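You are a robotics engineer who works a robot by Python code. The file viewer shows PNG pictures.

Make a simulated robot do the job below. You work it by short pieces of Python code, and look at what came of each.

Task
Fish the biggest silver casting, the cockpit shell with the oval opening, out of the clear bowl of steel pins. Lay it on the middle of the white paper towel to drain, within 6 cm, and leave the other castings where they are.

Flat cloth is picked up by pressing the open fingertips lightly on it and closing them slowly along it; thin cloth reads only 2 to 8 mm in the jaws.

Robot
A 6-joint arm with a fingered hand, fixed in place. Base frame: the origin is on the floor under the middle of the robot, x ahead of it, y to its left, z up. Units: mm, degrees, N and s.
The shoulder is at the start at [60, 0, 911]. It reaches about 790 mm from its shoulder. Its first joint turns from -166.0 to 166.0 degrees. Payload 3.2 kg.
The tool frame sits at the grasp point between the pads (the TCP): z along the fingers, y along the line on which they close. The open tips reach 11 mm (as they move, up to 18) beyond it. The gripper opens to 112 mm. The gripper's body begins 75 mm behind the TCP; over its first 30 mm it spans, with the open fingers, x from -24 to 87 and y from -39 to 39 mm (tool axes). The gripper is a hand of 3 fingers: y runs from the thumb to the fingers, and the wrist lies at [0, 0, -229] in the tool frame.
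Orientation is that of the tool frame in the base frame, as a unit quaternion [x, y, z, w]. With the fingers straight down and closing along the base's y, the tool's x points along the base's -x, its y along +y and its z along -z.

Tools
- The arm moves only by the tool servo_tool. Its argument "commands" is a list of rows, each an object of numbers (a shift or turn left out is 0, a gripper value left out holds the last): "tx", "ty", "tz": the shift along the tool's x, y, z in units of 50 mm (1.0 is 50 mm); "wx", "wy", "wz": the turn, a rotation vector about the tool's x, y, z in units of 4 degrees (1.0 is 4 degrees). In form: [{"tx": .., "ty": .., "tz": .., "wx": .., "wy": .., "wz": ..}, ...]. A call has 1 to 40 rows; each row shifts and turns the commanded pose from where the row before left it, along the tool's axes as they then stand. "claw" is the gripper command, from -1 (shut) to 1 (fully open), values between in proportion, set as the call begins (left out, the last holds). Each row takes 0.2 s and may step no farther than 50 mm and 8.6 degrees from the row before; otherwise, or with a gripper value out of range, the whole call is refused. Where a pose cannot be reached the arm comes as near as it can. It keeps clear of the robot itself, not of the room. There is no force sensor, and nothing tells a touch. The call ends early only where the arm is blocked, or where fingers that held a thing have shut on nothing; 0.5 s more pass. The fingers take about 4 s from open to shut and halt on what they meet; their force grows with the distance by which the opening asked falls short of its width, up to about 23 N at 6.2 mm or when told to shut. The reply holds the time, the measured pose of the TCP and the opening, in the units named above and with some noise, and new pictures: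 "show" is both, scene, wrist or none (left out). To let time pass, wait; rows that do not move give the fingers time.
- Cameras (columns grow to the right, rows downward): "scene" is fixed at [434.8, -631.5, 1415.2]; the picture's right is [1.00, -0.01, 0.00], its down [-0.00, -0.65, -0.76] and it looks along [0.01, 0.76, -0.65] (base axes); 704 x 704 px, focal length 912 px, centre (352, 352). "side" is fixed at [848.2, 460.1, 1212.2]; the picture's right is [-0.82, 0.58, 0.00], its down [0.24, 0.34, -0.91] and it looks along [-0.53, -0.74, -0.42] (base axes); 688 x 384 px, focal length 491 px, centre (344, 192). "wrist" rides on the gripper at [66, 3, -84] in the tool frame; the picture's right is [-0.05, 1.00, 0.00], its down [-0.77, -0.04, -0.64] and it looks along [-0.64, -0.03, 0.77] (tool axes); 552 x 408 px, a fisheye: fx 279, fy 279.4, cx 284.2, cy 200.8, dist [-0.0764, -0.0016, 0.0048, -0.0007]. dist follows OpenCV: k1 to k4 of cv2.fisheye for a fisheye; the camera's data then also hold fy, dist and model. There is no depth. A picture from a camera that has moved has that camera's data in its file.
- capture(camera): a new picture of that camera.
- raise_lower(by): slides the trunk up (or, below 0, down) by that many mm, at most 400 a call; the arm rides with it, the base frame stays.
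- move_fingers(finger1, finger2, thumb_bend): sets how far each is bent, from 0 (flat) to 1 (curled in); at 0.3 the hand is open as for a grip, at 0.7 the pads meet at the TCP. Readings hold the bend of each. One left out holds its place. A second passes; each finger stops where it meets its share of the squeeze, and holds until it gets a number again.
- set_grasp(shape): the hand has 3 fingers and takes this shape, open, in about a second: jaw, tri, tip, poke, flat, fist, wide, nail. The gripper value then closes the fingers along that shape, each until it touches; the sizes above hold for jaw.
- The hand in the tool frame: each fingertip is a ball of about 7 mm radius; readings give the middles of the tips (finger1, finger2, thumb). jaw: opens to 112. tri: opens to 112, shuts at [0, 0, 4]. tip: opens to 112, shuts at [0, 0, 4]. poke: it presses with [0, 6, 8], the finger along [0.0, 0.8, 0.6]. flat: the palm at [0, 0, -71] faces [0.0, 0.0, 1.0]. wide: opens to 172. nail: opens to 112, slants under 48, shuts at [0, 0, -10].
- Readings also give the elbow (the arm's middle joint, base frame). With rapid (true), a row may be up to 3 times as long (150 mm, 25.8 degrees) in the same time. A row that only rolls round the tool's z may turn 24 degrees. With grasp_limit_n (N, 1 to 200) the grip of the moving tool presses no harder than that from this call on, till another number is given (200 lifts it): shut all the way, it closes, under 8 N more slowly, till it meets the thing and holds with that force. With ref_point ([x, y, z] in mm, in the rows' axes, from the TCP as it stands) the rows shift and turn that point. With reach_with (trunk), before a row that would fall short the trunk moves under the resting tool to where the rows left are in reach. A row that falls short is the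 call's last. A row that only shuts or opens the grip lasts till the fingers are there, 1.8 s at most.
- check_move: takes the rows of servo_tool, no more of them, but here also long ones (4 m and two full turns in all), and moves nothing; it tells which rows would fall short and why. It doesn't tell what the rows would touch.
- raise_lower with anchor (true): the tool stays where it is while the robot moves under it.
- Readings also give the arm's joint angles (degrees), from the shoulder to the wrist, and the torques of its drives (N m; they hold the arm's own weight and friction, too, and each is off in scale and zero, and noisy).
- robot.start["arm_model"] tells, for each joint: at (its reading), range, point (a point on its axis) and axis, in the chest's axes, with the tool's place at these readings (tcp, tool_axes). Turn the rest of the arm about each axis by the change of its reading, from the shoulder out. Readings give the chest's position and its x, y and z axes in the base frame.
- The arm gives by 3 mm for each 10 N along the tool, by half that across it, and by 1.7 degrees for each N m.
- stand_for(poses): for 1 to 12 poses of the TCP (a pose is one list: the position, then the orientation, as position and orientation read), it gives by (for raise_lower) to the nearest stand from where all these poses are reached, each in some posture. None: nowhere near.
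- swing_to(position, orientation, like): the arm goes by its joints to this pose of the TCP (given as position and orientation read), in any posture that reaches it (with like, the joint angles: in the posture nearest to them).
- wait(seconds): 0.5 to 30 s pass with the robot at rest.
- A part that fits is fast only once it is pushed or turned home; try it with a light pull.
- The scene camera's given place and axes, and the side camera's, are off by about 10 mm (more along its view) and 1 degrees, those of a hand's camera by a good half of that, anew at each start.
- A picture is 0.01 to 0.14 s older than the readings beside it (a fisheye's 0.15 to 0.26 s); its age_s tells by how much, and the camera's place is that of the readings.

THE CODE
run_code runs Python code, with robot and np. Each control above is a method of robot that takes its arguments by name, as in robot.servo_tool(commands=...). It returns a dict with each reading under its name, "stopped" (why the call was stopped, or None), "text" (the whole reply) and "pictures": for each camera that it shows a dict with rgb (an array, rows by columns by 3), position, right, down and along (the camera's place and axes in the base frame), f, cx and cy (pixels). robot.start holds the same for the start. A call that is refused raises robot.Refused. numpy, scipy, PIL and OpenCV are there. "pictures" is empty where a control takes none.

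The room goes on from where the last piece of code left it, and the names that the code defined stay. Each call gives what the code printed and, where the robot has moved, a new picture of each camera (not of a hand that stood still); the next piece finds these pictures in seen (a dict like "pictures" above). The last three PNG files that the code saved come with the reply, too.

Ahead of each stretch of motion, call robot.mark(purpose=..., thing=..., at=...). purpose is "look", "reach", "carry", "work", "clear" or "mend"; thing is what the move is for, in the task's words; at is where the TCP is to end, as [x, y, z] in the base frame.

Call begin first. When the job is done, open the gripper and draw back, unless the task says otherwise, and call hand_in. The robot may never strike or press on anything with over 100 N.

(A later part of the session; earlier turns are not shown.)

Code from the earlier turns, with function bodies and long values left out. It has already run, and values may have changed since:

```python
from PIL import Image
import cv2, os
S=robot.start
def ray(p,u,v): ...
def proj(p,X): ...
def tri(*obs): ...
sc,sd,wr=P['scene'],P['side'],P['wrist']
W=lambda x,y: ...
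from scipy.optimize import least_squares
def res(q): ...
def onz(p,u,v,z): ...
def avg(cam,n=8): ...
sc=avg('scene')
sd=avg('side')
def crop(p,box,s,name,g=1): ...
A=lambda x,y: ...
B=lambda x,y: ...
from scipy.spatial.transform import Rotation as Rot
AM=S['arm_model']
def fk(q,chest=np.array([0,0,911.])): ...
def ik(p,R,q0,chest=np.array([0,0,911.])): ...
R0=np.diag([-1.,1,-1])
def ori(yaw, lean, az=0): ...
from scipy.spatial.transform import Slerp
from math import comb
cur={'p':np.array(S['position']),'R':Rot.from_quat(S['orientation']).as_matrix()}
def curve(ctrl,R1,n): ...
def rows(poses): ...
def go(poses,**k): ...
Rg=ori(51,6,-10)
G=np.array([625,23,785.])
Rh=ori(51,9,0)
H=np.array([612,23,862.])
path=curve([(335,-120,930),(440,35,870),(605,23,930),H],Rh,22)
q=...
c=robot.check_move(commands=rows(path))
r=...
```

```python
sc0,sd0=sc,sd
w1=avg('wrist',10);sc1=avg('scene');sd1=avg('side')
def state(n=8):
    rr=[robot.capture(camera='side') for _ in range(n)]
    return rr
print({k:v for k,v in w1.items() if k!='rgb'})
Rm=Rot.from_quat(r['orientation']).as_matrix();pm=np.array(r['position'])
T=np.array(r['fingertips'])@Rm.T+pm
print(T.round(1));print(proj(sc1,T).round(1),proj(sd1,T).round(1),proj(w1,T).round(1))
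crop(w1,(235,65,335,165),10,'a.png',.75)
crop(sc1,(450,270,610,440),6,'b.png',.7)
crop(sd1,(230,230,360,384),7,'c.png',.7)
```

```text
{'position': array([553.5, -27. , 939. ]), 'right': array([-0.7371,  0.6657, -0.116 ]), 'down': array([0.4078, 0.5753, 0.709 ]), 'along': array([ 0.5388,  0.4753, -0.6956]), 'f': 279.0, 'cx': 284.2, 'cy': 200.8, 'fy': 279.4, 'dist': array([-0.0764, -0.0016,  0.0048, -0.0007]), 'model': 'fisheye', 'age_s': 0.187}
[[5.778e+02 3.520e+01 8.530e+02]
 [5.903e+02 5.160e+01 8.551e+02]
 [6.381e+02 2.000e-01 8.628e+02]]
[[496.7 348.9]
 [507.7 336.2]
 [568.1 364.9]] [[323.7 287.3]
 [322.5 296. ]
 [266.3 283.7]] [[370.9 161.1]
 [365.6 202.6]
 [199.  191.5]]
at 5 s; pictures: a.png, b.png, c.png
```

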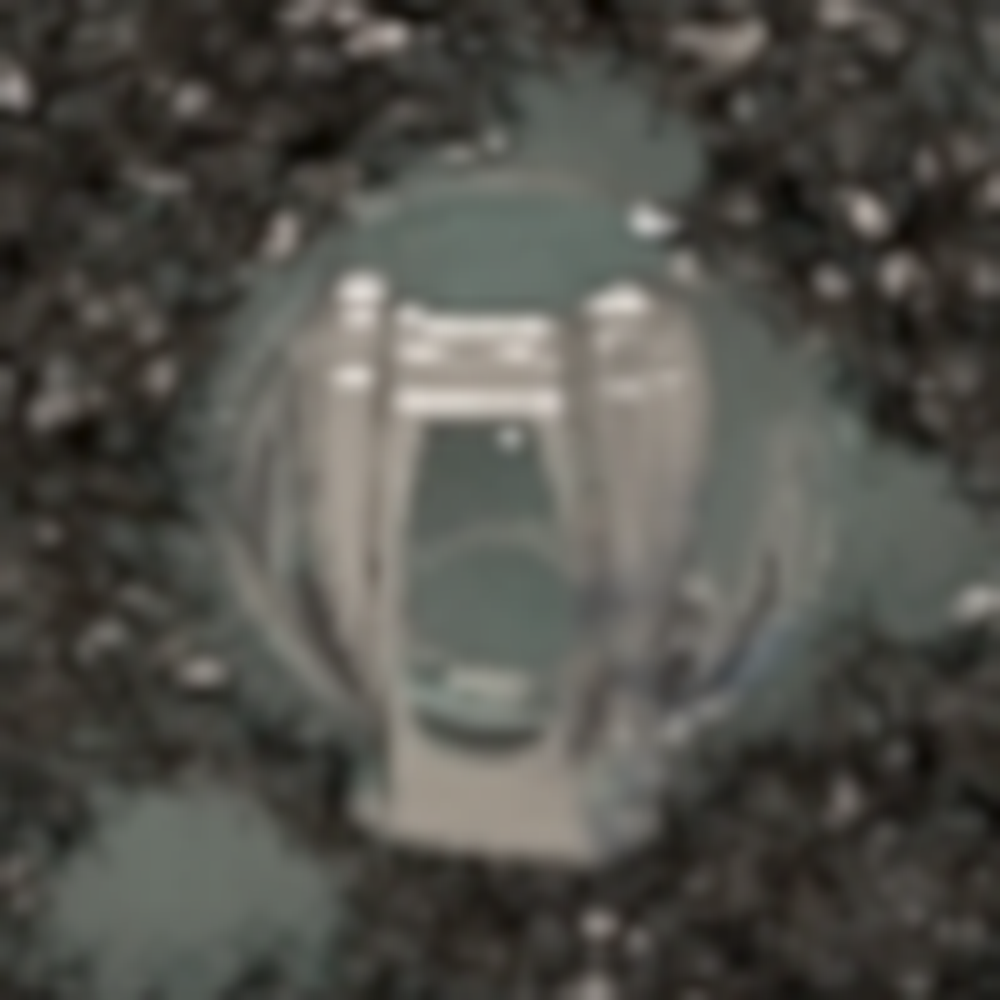

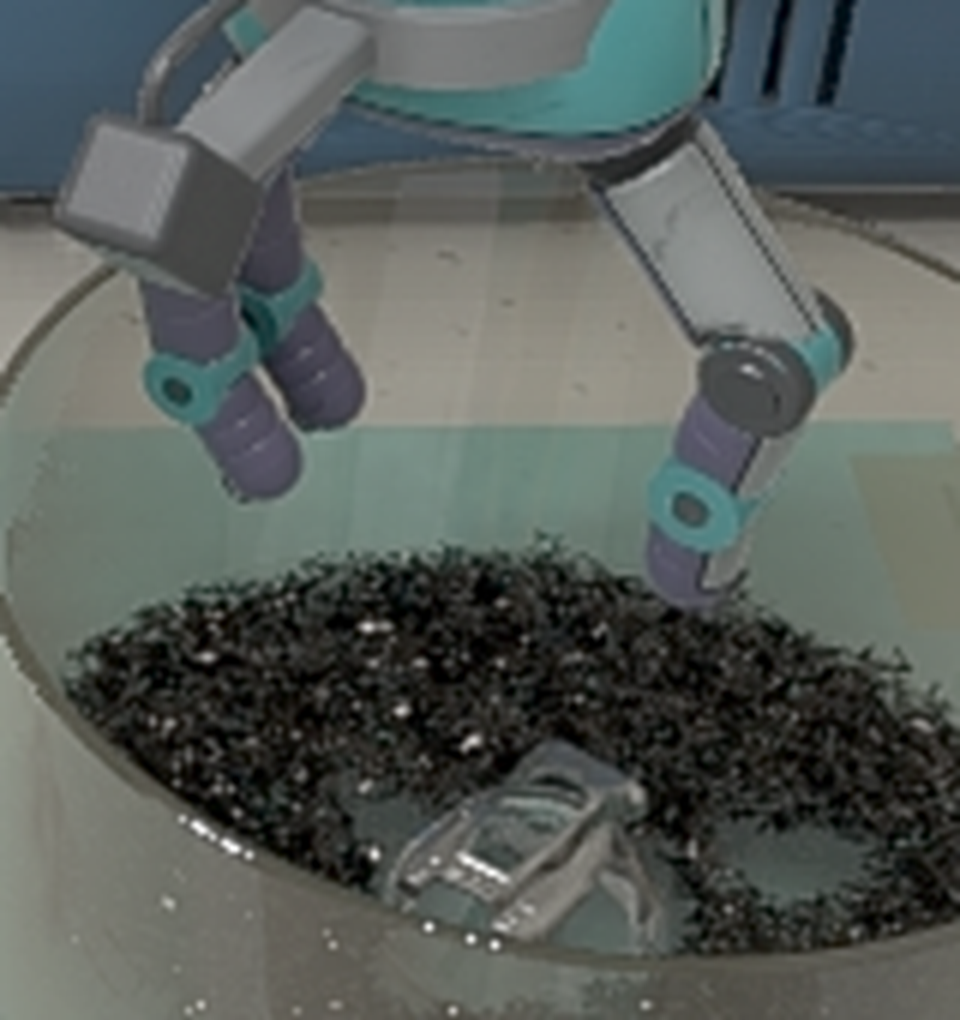

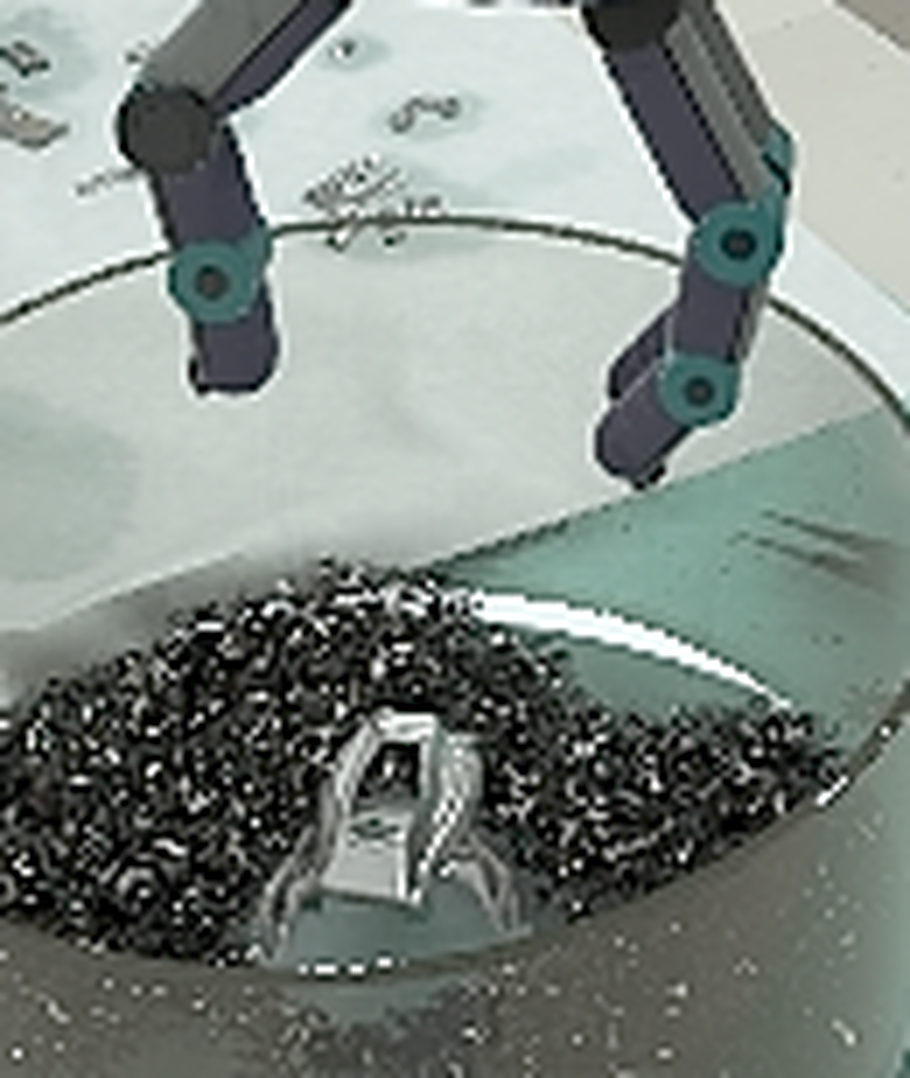

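```python
def enh(p,box,s,name,lo=20,hi=170):
    a=np.clip((p['rgb'].astype(float)-lo)/(hi-lo),0,1)*255
    im=Image.fromarray(a.astype(np.uint8)).crop(box)
    im=im.resize((int(im.width*s),int(im.height*s)),Image.LANCZOS); im.save(name)
ws=dict(w1);f=w1['rgb'].astype(float);ws['rgb']=np.clip(f+1.5*(f-cv2.GaussianBlur(f,(0,0),1.3)),0,255)
enh(ws,(235,65,335,165),8,'a.png',30,150)
enh(sc0,(495,380,585,460),10,'b.png',25,130)
crop(w1,(160,120,420,260),4,'c.png',.7)
Wc=lambda x,y:(2,235+x/10,65+y/10)
A_=lambda x,y:(0,495+x/11,375+y/11)
B_=lambda x,y:(1,255+x/14,320+y/14)
W0=lambda x,y:(3,100+x/2.6,60+y/2.6)
cams=[sc0,sd0,w1,wr]
known=[(T[0],[(0,493.7,347),(1,321.7,285),(2,370,161)]),(T[1],[(0,504.5,335.3),(1,320,294),(2,364,198)]),(T[2],[(0,564.3,364.7),(1,264.3,281.1),(2,202,186)])]
free={'barL':[A_(345,410),Wc(562,402),B_(520,180)],'barR':[A_(440,460),Wc(395,402),B_(415,172)],
'noseL':[A_(520,200),B_(460,540),Wc(595,858)],'noseR':[A_(660,275),B_(295,510),Wc(385,835)],
'tc1':[(0,348,485),(1,369,283),W0(770,196)],'tc3':[(0,692.5,484.3),(1,158,361.5),(2,127,137),W0(695,505)],
'tc2':[(1,287,214),W0(364,190)],'tc4':[(1,116,263),W0(414,518)],
'tw':[(0,364,388),(1,416,330),(2,498,65),W0(910,232)],'c1':[(0,630,594),(1,194.5,293),(2,90,7),W0(580,447)]}
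def adj(c,x):
    d=dict(c);M=Rot.from_rotvec(np.radians(x[3:])).as_matrix();d['position']=c['position']+x[:3]
    for k in('right','down','along'):d[k]=M@c[k]
    return d
names=list(free);X0=np.array([tri(*[(cams[i],u,v) for i,u,v in free[n]])[0] for n in names])
def resb(x):
    cs=[adj(c,x[6*i:6*i+6]) for i,c in enumerate(cams)];o=[]
    for i,s in enumerate((1,1,.55,.55)):o+=list(x[6*i:6*i+3]/(7*s))+list(x[6*i+3:6*i+6]/(.7*s))
    for X,ob in known:
        for i,u,v in ob:o+=list((proj(cs[i],X)[0]-(u,v))/(2 if i==2 else 1))
    for n,X in zip(names,x[24:].reshape(-1,3)):
        for i,u,v in free[n]:o+=list((proj(cs[i],X)[0]-(u,v))/1)
    return np.array(o)
rb=least_squares(resb,np.r_[np.zeros(24),X0.ravel()],loss='soft_l1')
print(rb.x[:24].reshape(4,6).round(2),np.abs(rb.fun).max().round(1),rb.fun.std().round(2))
PX=dict(zip(names,rb.x[24:].reshape(-1,3)))
for n in names:print(n,PX[n].round(1))
CS=[adj(c,rb.x[6*i:6*i+6]) for i,c in enumerate(cams)]
sc,sd=CS[0],CS[1]
rr=least_squares(res,[630,20,850,95]);print(rr.x.round(1),np.round(rr.fun,1))
```

```text
[[-0.36  5.79 -2.64 -0.13 -0.05 -0.36]
 [-3.2  -0.21 -1.12  0.3  -0.09  0.11]
 [-1.16 -1.64  4.29  0.01  0.01  0.26]
 [-1.27 -0.86  3.56  0.01 -0.14  0.09]] 1.1 0.48
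barL [614.5  19.2 783.9]
barR [622.5  12.5 784.2]
noseL [638.1  50.3 779.3]
noseR [648.6  39.3 780. ]
tc1 [438.8 -45.9 752.1]
tc3 [763.5 -56.3 759.2]
tc2 [ 430.2 -324.9  754.2]
tc4 [ 756.  -323.   761.1]
tw [457.9  83.7 757.6]
c1 [ 676.4 -173.7  756. ]
[632.5  32.4 842.   98.7] [ 0.2 -0.  -0.5  0.3  0.3 -0.5 -0.8 -0.7  0.1 -0.   0.6  0.1 -1.5 -2.
  0.2  0.7  1.   1.1  0.9  0.5  0.1  0.2  0.7 -2.  -0.7  0.5  1.1  0.9
  0.3 -0.6 -0.9 -0.1  0.8]
at 5 s; pictures: a.png, b.png, c.png
```

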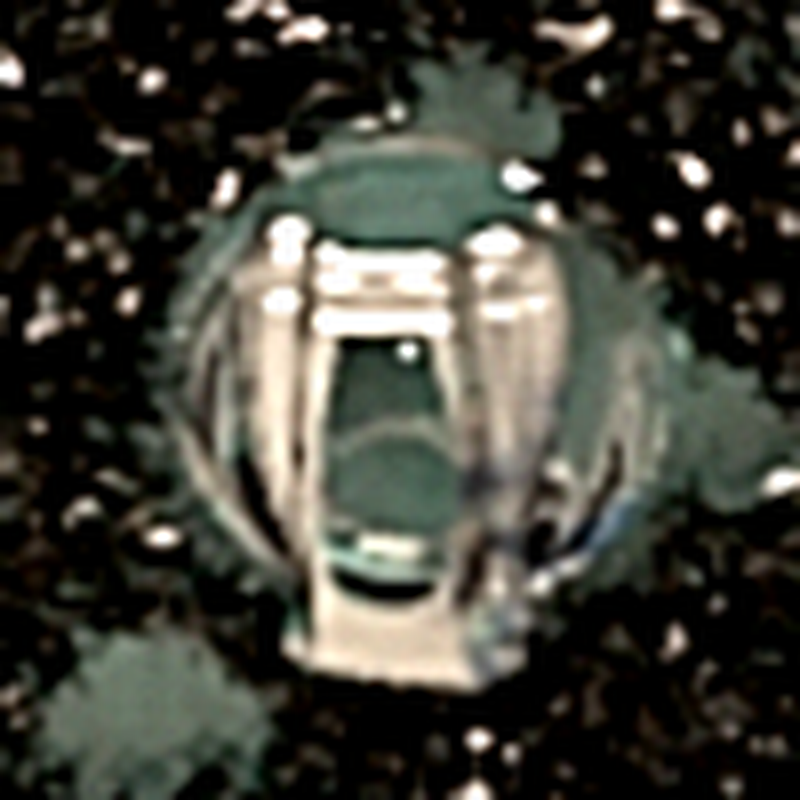

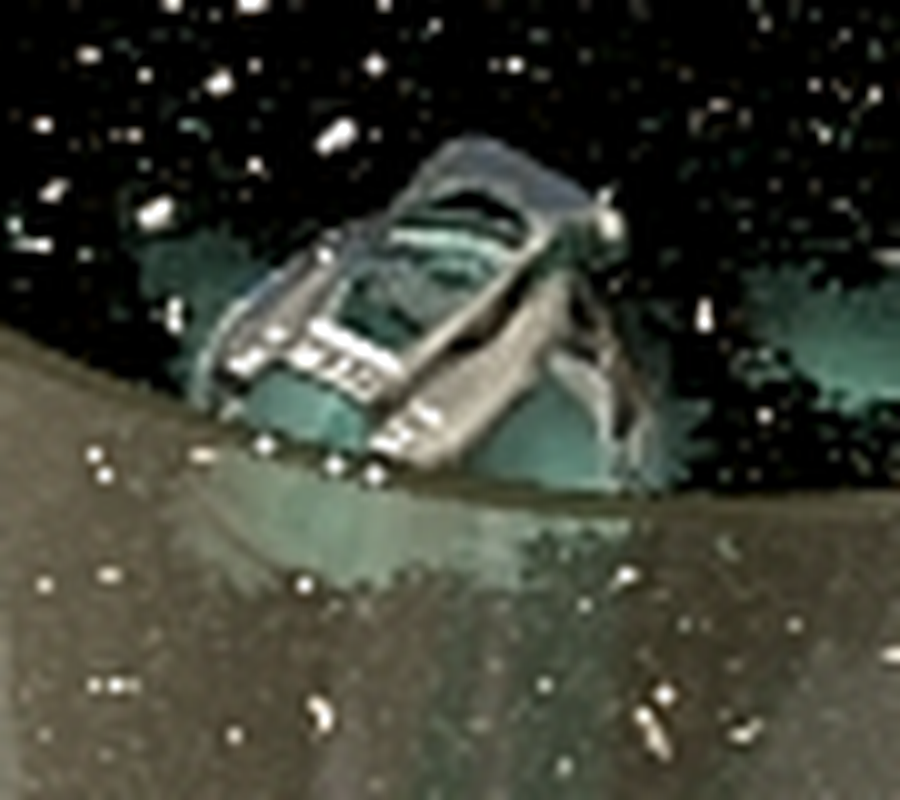

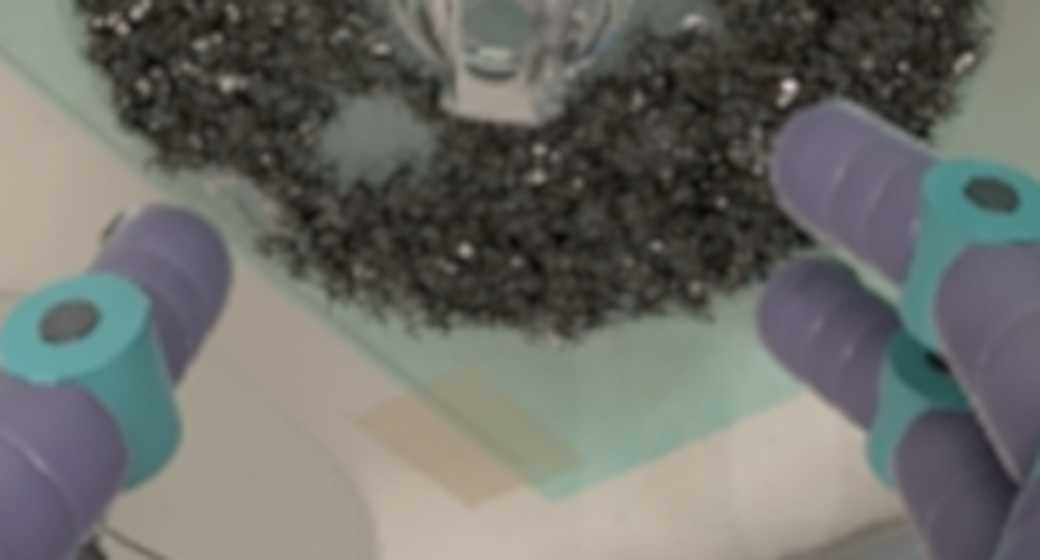

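```python
O=(PX['barL']+PX['barR'])/2;N=(PX['noseL']+PX['noseR'])/2
ea=(N-O);ea[2]=0;ea/=np.linalg.norm(ea);eb=np.array([-ea[1],ea[0],0]);print(O,np.degrees(np.arctan2(ea[1],ea[0])))
def loc(ob,z):
    X=onz(CS[ob[0]],ob[1],ob[2],z)-O;return (round(float(X@ea),1),round(float(X@eb),1))
for z in(768,771,774,777,780):
    print(z)
    print(' scene thumb edge',[loc(A_(*a),z) for a in[(490,565),(550,510),(600,450),(680,340)]])
    print(' wrist thumb edge',[loc(Wc(*a),z) for a in[(297,345),(310,500),(345,640),(375,730),(358,810)]])
    print(' side thumb edge ',[loc(B_(*a),z) for a in[(320,280),(290,340),(285,440),(275,520)]])
    print(' wrist fing edge ',[loc(Wc(*a),z) for a in[(690,305),(708,370),(700,500),(670,600),(660,700),(660,820)]])
    print(' side fing edge  ',[loc(B_(*a),z) for a in[(612,260),(608,350),(560,440),(520,520),(500,570)]])
    print(' scene fing edge ',[loc(A_(*a),z) for a in[(235,420),(290,355),(370,298),(425,285),(480,220)]])
```

```text
[618.49615391  15.85930303 784.06264911] 49.36580907545617
768
 scene thumb edge [(6.5, -9.6), (16.1, -10.1), (25.8, -9.6), (43.2, -7.8)]
 wrist thumb edge [(3.6, -14.5), (16.3, -14.3), (28.2, -12.3), (36.1, -10.4), (43.6, -12.1)]
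 side thumb edge  [(-3.8, -14.8), (4.3, -15.8), (17.0, -13.4), (26.8, -12.1)]
 wrist fing edge  [(-0.3, 12.7), (4.7, 14.0), (15.1, 13.6), (23.6, 11.6), (32.3, 11.0), (43.1, 11.1)]
 side fing edge   [(-9.1, 11.8), (2.8, 13.5), (14.6, 11.3), (24.8, 9.6), (30.9, 9.0)]
 scene fing edge  [(7.7, 18.1), (18.3, 18.8), (29.6, 17.2), (34.4, 14.2), (45.4, 14.9)]
771
 scene thumb edge [(3.6, -10.8), (13.2, -11.4), (22.8, -10.8), (40.2, -9.1)]
 wrist thumb edge [(2.3, -13.9), (14.7, -13.7), (26.4, -11.8), (34.2, -9.9), (41.5, -11.5)]
 side thumb edge  [(-0.5, -13.9), (7.5, -14.9), (20.1, -12.5), (29.9, -11.2)]
 wrist fing edge  [(-1.6, 12.8), (3.3, 14.1), (13.5, 13.7), (21.8, 11.8), (30.4, 11.1), (41.1, 11.3)]
 side fing edge   [(-5.7, 12.5), (6.0, 14.2), (17.8, 12.0), (27.9, 10.3), (34.0, 9.7)]
 scene fing edge  [(4.8, 16.8), (15.4, 17.5), (26.7, 15.8), (31.5, 12.8), (42.4, 13.5)]
774
 scene thumb edge [(0.8, -12.1), (10.3, -12.6), (19.9, -12.1), (37.2, -10.3)]
 wrist thumb edge [(0.9, -13.3), (13.1, -13.1), (24.6, -11.2), (32.2, -9.4), (39.4, -11.0)]
 side thumb edge  [(2.8, -13.0), (10.8, -14.0), (23.3, -11.6), (33.0, -10.4)]
 wrist fing edge  [(-3.0, 13.0), (1.9, 14.2), (12.0, 13.9), (20.1, 11.9), (28.5, 11.3), (39.0, 11.5)]
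 side fing edge   [(-2.4, 13.2), (9.3, 14.9), (21.0, 12.7), (31.0, 11.0), (37.1, 10.4)]
 scene fing edge  [(2.0, 15.4), (12.5, 16.1), (23.7, 14.5), (28.5, 11.5), (39.3, 12.2)]
777
 scene thumb edge [(-2.1, -13.3), (7.4, -13.9), (17.0, -13.3), (34.2, -11.6)]
 wrist thumb edge [(-0.5, -12.7), (11.5, -12.5), (22.8, -10.6), (30.3, -8.8), (37.4, -10.4)]
 side thumb edge  [(6.1, -12.1), (14.0, -13.1), (26.5, -10.8), (36.1, -9.5)]
 wrist fing edge  [(-4.3, 13.1), (0.5, 14.3), (10.4, 14.0), (18.4, 12.1), (26.7, 11.5), (36.9, 11.6)]
 side fing edge   [(1.0, 13.9), (12.6, 15.6), (24.1, 13.4), (34.1, 11.8), (40.1, 11.2)]
 scene fing edge  [(-0.9, 14.0), (9.6, 14.7), (20.8, 13.1), (25.5, 10.1), (36.3, 10.8)]
780
 scene thumb edge [(-5.0, -14.6), (4.5, -15.1), (14.0, -14.6), (31.1, -12.8)]
 wrist thumb edge [(-1.9, -12.1), (9.9, -11.9), (21.0, -10.0), (28.4, -8.3), (35.3, -9.8)]
 side thumb edge  [(9.4, -11.2), (17.3, -12.2), (29.6, -9.9), (39.2, -8.6)]
 wrist fing edge  [(-5.6, 13.3), (-0.9, 14.5), (8.8, 14.1), (16.7, 12.2), (24.8, 11.7), (34.9, 11.8)]
 side fing edge   [(4.3, 14.6), (15.8, 16.3), (27.3, 14.1), (37.2, 12.5), (43.2, 11.9)]
 scene fing edge  [(-3.7, 12.6), (6.7, 13.3), (17.8, 11.7), (22.5, 8.8), (33.3, 9.4)]
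at 5 s; pictures: none, as the robot has not moved
```

```python
cur['p']=np.array([610.3,22.4,862.7])
Rg=ori(49.4,4.8,14)
C=O+ea*12.5+eb*0.7;C[2]=775.2
G=C-Rg@np.array([0,-0.4,4.3]);print(C,G)
path=curve([(620,24,825),G],Rg,10)
q=r['joint angles']
for p,R in path[::3]:
    q,e=ik(p,R,q);print(p.round(),q.round(),round(e,1))
c=robot.check_move(commands=rows(path));print(c['text'])
if 'every row is in reach' in c['text']:
    robot.mark(purpose='reach',thing='cockpit shell casting',at=G.round(1).tolist())
    r=go(path,claw=-0.22)
    w2=avg('wrist',8);sc2=avg('scene');sd2=avg('side')
    crop(w2,(170,90,400,280),4.5,'a.png',.75)
    crop(sc2,(450,320,610,460),6,'b.png',.7)
    crop(sd2,(240,294,340,384),10,'c.png',.7)
```

```text
[626.10527583  25.8011974  775.2       ] [625.45322913  25.97465662 779.4655301 ]
[611.  22. 860.] [  -2.   52.    0.   41. -153.  -93.   69.] 0.0
[617.  24. 834.] [  -2.   56.    0.   38. -152.  -93.   70.] 0.0
[623.  25. 798.] [  -2.   62.    0.   33. -151.  -94.   71.] 0.0
[625.  26. 779.] [  -2.   66.    0.   30. -150.  -95.   71.] 0.0
every row is in reach
fingertips at the last pose, as now bent (base frame): [[594.0, 41.0, 773.0], [607.0, 56.0, 774.0], [653.0, 4.0, 776.0]]
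clock: 7.2
position: [625.1, 26.4, 779.7]
orientation: [-0.418, 0.907, -0.007, 0.042]
width: 43.5
shape: jaw
bend: [0.55, 0.55, 0.54]
fingertips: [[10.2, 27.9, 4.1], [-10.0, 26.9, 3.9], [0.1, -29.6, 2.3]]
joint angles: [-2.2, 65.8, 0.0, 30.4, -150.4, -94.5, 71.1]
joint torques: [0.79, -16.91, -0.8, -3.27, -0.07, 0.03, -0.04]
elbow: [343.0, 11.2, 1002.0]
joints allow a turn about the tool's z of: [100.0, -240.0]
trunk travel left (down, up): [-394.0, 196.0]
chest position: [-0.4, 1.0, 910.7]
chest axes: [[1.0, 0.0, 0.0], [0.0, 1.0, 0.0], [0.0, 0.0, 1.0]]
at 8 s; pictures: scene, wrist, side, a.png, b.png, c.png
```

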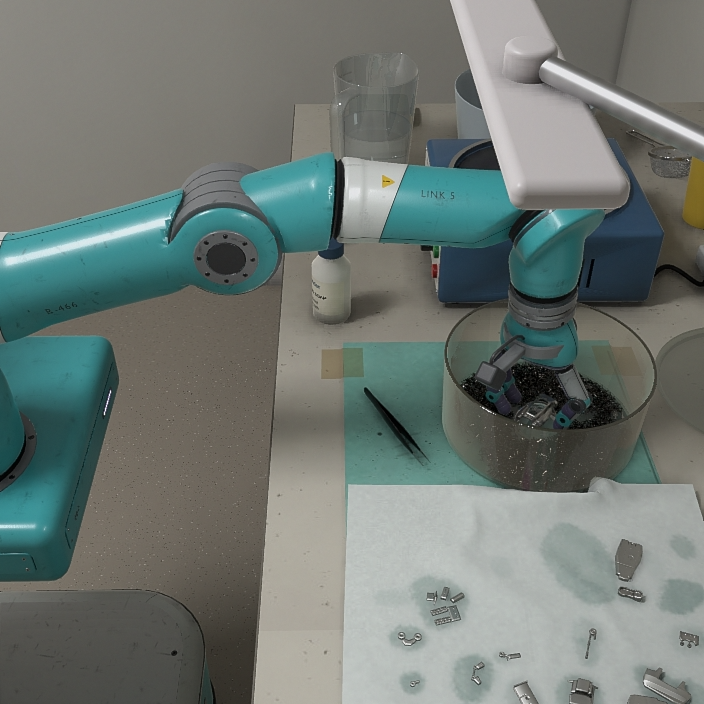

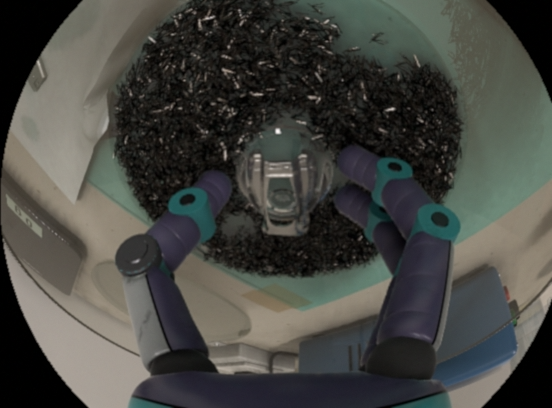

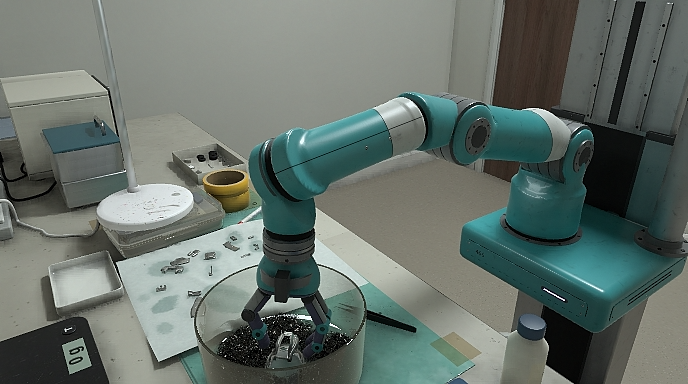

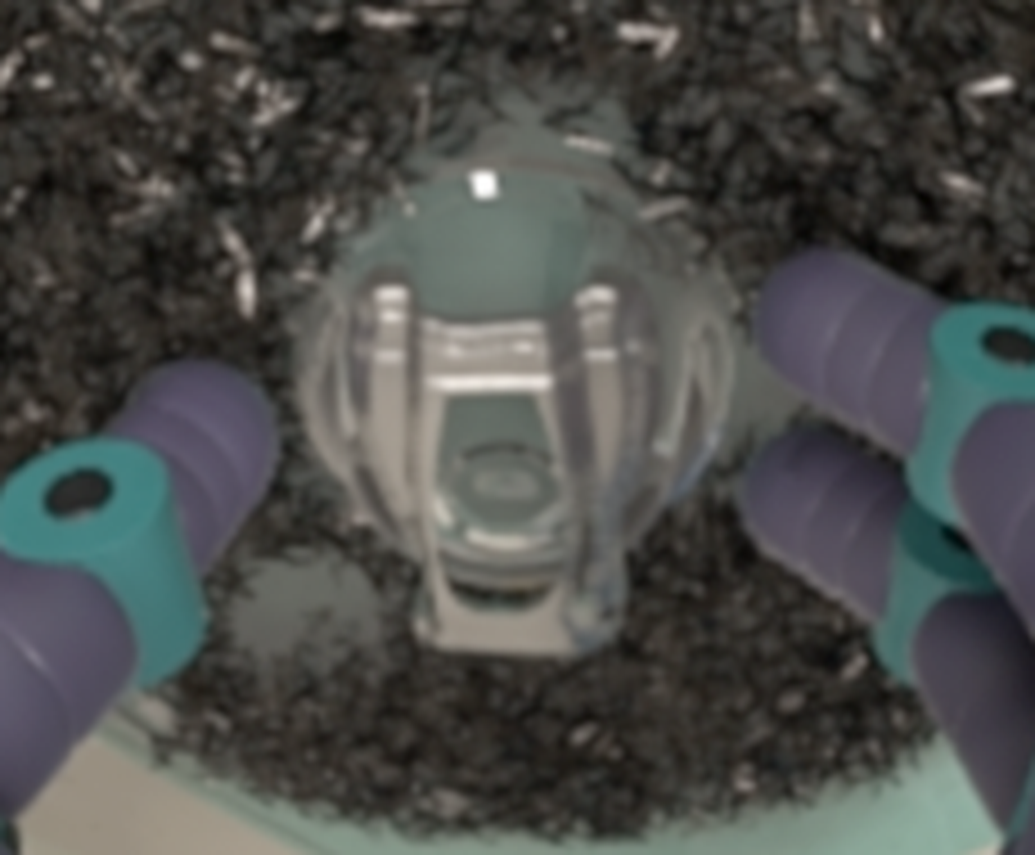

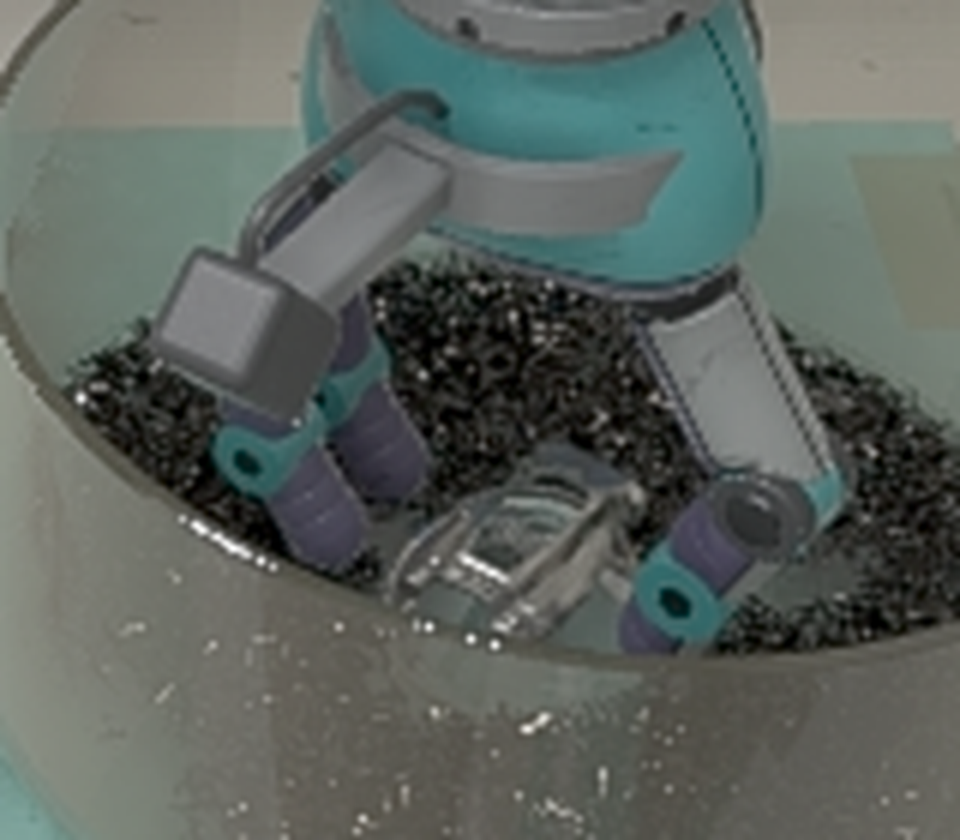

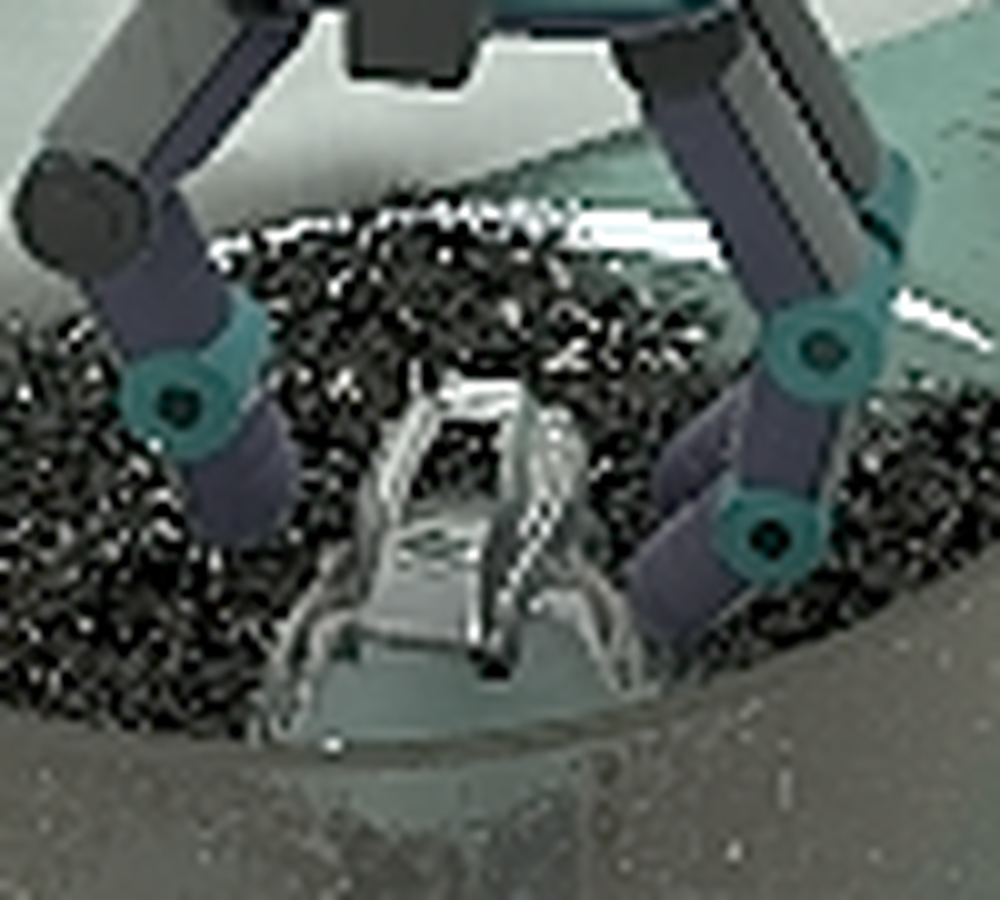

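```python
w2a=adj(w2,rb.x[12:18])
for n,uv in dict(barL=(292.2,175.1),barR=(266,175.5),noseL=(297.8,235.5),noseR=(267.8,233.3)).items():
    print(n,proj(w2a,PX[n]).round(1),uv,tri((w2a,*uv),*[(CS[i],u,v) for i,u,v in free[n]]))
Rm=Rot.from_quat(r['orientation']).as_matrix();pm=np.array(r['position'])
T2=np.array(r['fingertips'])@Rm.T+pm
for t in T2: print('tip a,b,z',round((t-O)@ea,1),round((t-O)@eb,1),round(t[2],1),proj(w2a,t).round(1),proj(CS[0],t).round(1),proj(CS[1],t).round(1))
for ob in ([(w2a,170+822/4.5,90+312/4.5),(CS[0],450+330/6,320+532/6),(CS[1],240+69.5,294+48)],[(w2a,170+805/4.5,90+487/4.5),(CS[0],450+392/6,320+465/6),(CS[1],240+67,294+59.5)],[(w2a,170+212/4.5,90+425/4.5),(CS[0],450+655/6,320+632/6),(CS[1],240+24.5,294+50)]):
    t,e=tri(*ob);print(round((t-O)@ea,1),round((t-O)@eb,1),t[2],e)
```

```text
barL [[291.9 174.8]] (292.2, 175.1) (array([614.6,  19. , 784.1]), [0.2, 1.1, 0.4, 0.6])
barR [[263.6 175.8]] (266, 175.5) (array([622.2,  12.6, 784.2]), [0.6, 1.1, 0.4, 0.8])
noseL [[299.3 233.8]] (297.8, 235.5) (array([638.3,  50.3, 779.5]), [0.9, 0.9, 0.4, 0.3])
noseR [[267.2 232.7]] (267.8, 233.3) (array([648.6,  39.6, 780. ]), [0.2, 0.3, 0.3, 0.6])
tip a,b,z 2.4 29.5 773.6 [[353.  163.8]] [[504.6 407. ]] [[310.6 342.3]]
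tip a,b,z 22.5 28.6 775.2 [[346.3 202.8]] [[516.3 395.7]] [[307.3 352.5]]
tip a,b,z 12.4 -27.8 778.8 [[215.  191.6]] [[560.3 423.7]] [[264.4 341.5]]
1.1 28.5 772.8 [0.9, 0.3, 0.7]
21.9 28.9 773.1 [1.0, 0.1, 1.0]
12.5 -27.5 775.2 [0.7, 0.9, 0.5]
at 8 s; pictures: none, as the robot has not moved
```

```python
robot.mark(purpose='reach',thing='cockpit shell casting',at=G.round(1).tolist())
r=robot.servo_tool(commands=[{}],claw=-1,grasp_limit_n=8);print(r['text'])
w3=avg('wrist',6);sc3=avg('scene',6);sd3=avg('side',6)
crop(w3,(170,90,400,280),4.5,'a.png',.75)
crop(sc3,(450,320,610,460),6,'b.png',.7)
crop(sd3,(240,294,340,384),10,'c.png',.7)
```

```text
clock: 9.8
position: [625.9, 25.4, 778.9]
orientation: [-0.418, 0.907, -0.007, 0.042]
width: 20.6
shape: jaw
bend: [0.67, 0.63, 0.63]
fingertips: [[9.5, 11.2, 3.2], [-9.5, 16.5, 3.7], [0.1, -15.8, 2.1]]
joint angles: [-2.2, 65.7, 0.0, 30.5, -150.4, -94.6, 71.1]
joint torques: [0.25, -15.76, -0.84, -3.12, 0.13, 0.11, 0.0]
elbow: [342.4, 12.6, 1002.9]
joints allow a turn about the tool's z of: [100.0, -240.0]
trunk travel left (down, up): [-394.0, 196.0]
chest position: [-0.5, 1.0, 910.7]
chest axes: [[1.0, -0.0001, 0.0002], [0.0001, 1.0, 0.0], [-0.0002, 0.0, 1.0]]
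at 10 s; pictures: scene, wrist, side, a.png, b.png, c.png
```

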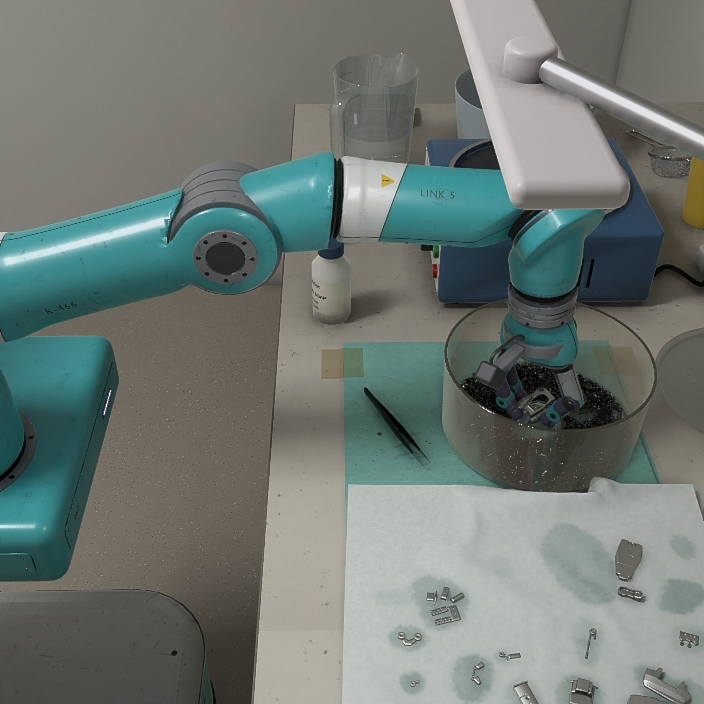

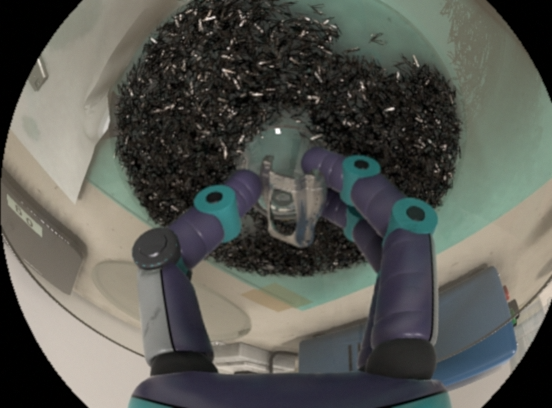

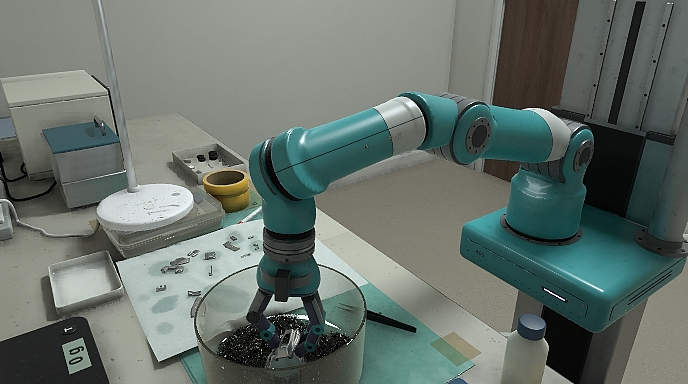

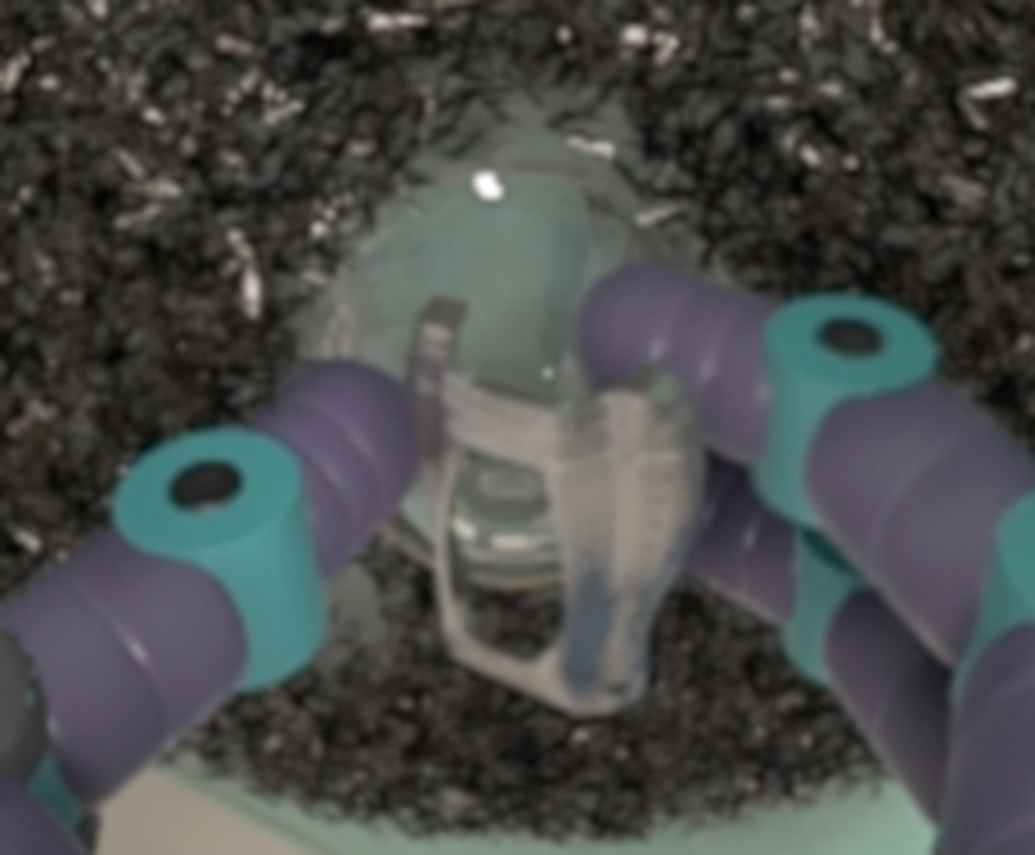

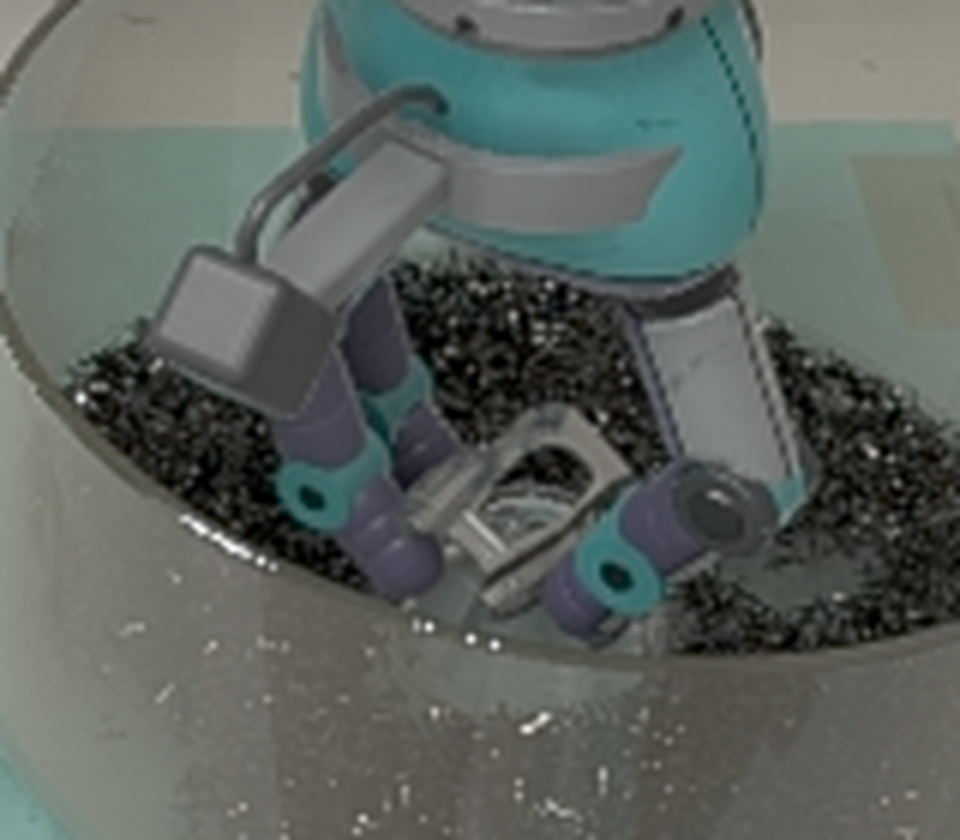

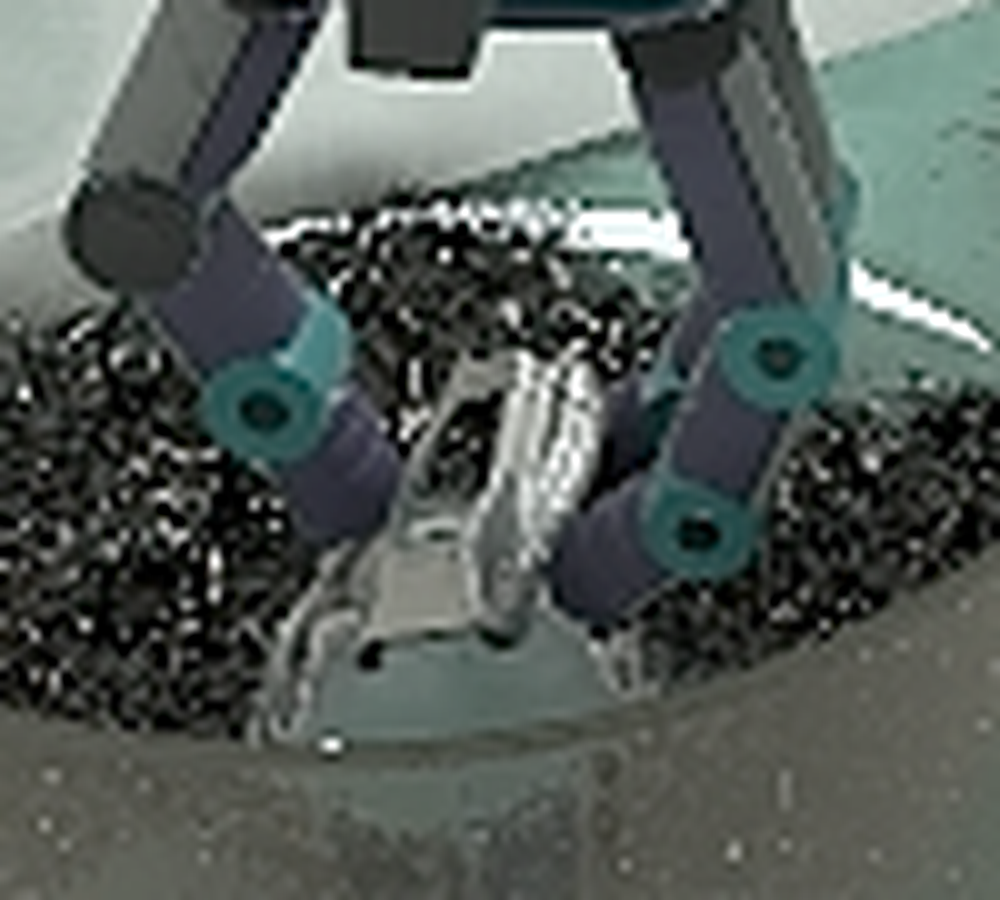

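```python
c=robot.capture(camera='wrist');print(c['text'])
w3a=adj(w3,rb.x[12:18])
Wq=lambda x,y:(w3a,170+x/4.5,90+y/4.5);Sq=lambda x,y:(CS[0],450+x/6,320+y/6);Dq=lambda x,y:(CS[1],240+x/10,294+y/10)
Q={'barL':tri(Wq(555,465),Sq(465,515),Dq(512,358)),'barR':tri(Wq(445,440),Sq(505,550),Dq(458,372)),'noseL':tri(Wq(570,712),Sq(572,405),Dq(478,625)),'noseR':tri(Wq(455,660),Sq(630,470),Dq(368,638))}
L=lambda X:np.array([(X-O)@ea,(X-O)@eb,X[2]])
for n in Q:print(n,L(PX[n]).round(1),L(Q[n][0]).round(1),Q[n][1])
a0=np.array([L(PX[n]) for n in Q]);a1=np.array([L(Q[n][0]) for n in Q])
Rr,_=Rot.align_vectors(a1-a1.mean(0),a0-a0.mean(0));print(np.degrees(Rr.as_rotvec()),_)
tips={'f1':tri(Wq(642,325),Sq(405,560)),'f2':tri(Sq(432,465),Dq(595,580)),'th':tri(Wq(352,425),Sq(583,600),Dq(358,505))}
for n,(t,e) in tips.items():print(n,L(t).round(1),e,'in shell frame',(Rr.inv().apply(L(t)-a1.mean(0))+a0.mean(0)).round(1))
Rm=Rot.from_quat(r['orientation']).as_matrix();pm=np.array(r['position'])
for t in np.array(r['fingertips'])@Rm.T+pm:print(L(t).round(1),(Rr.inv().apply(L(t)-a1.mean(0))+a0.mean(0)).round(1))
w4=avg('wrist',8);sd4=avg('side',8);sc4=avg('scene',8)
crop(w4,(220,130,360,260),7,'a.png',.65)
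crop(sc4,(500,375,580,440),12,'b.png',.6)
crop(sd4,(258,318,322,372),15,'c.png',.65)
```

```text
taken
barL [ -0.    5.2 783.9] [  1.5   5.  790.9] [0.4, 0.3, 0.2]
barR [  0.   -5.2 784.2] [  1.4  -3.  788. ] [0.4, 0.4, 0.7]
noseL [ 38.9   7.5 779.3] [ 41.6   7.3 784.9] [1.3, 0.6, 1.0]
noseR [ 37.4  -7.5 780. ] [ 39.6  -6.  779.6] [0.4, 0.4, 0.1]
[23.47095714  3.64860994 -3.81354604] 2.0552719522835274
f1 [ -2.8  12.2 778.9] [0.4, 0.4] in shell frame [ -4.7   5.8 769.8]
f2 [ 23.2  20.5 776.4] [1.6, 1.6] in shell frame [ 20.9  14.4 765.5]
th [ 11.7 -13.8 774.7] [0.7, 0.7, 0.3] in shell frame [ 11.3 -18.6 777.1]
[  2.8  11.6 774.5] [  1.2   3.9 766.3]
[ 21.8  16.9 775.1] [ 19.8  10.5 765.6]
[ 12.1 -15.3 777.6] [ 11.6 -18.7 780.3]
at 15 s; pictures: a.png, b.png, c.png
```

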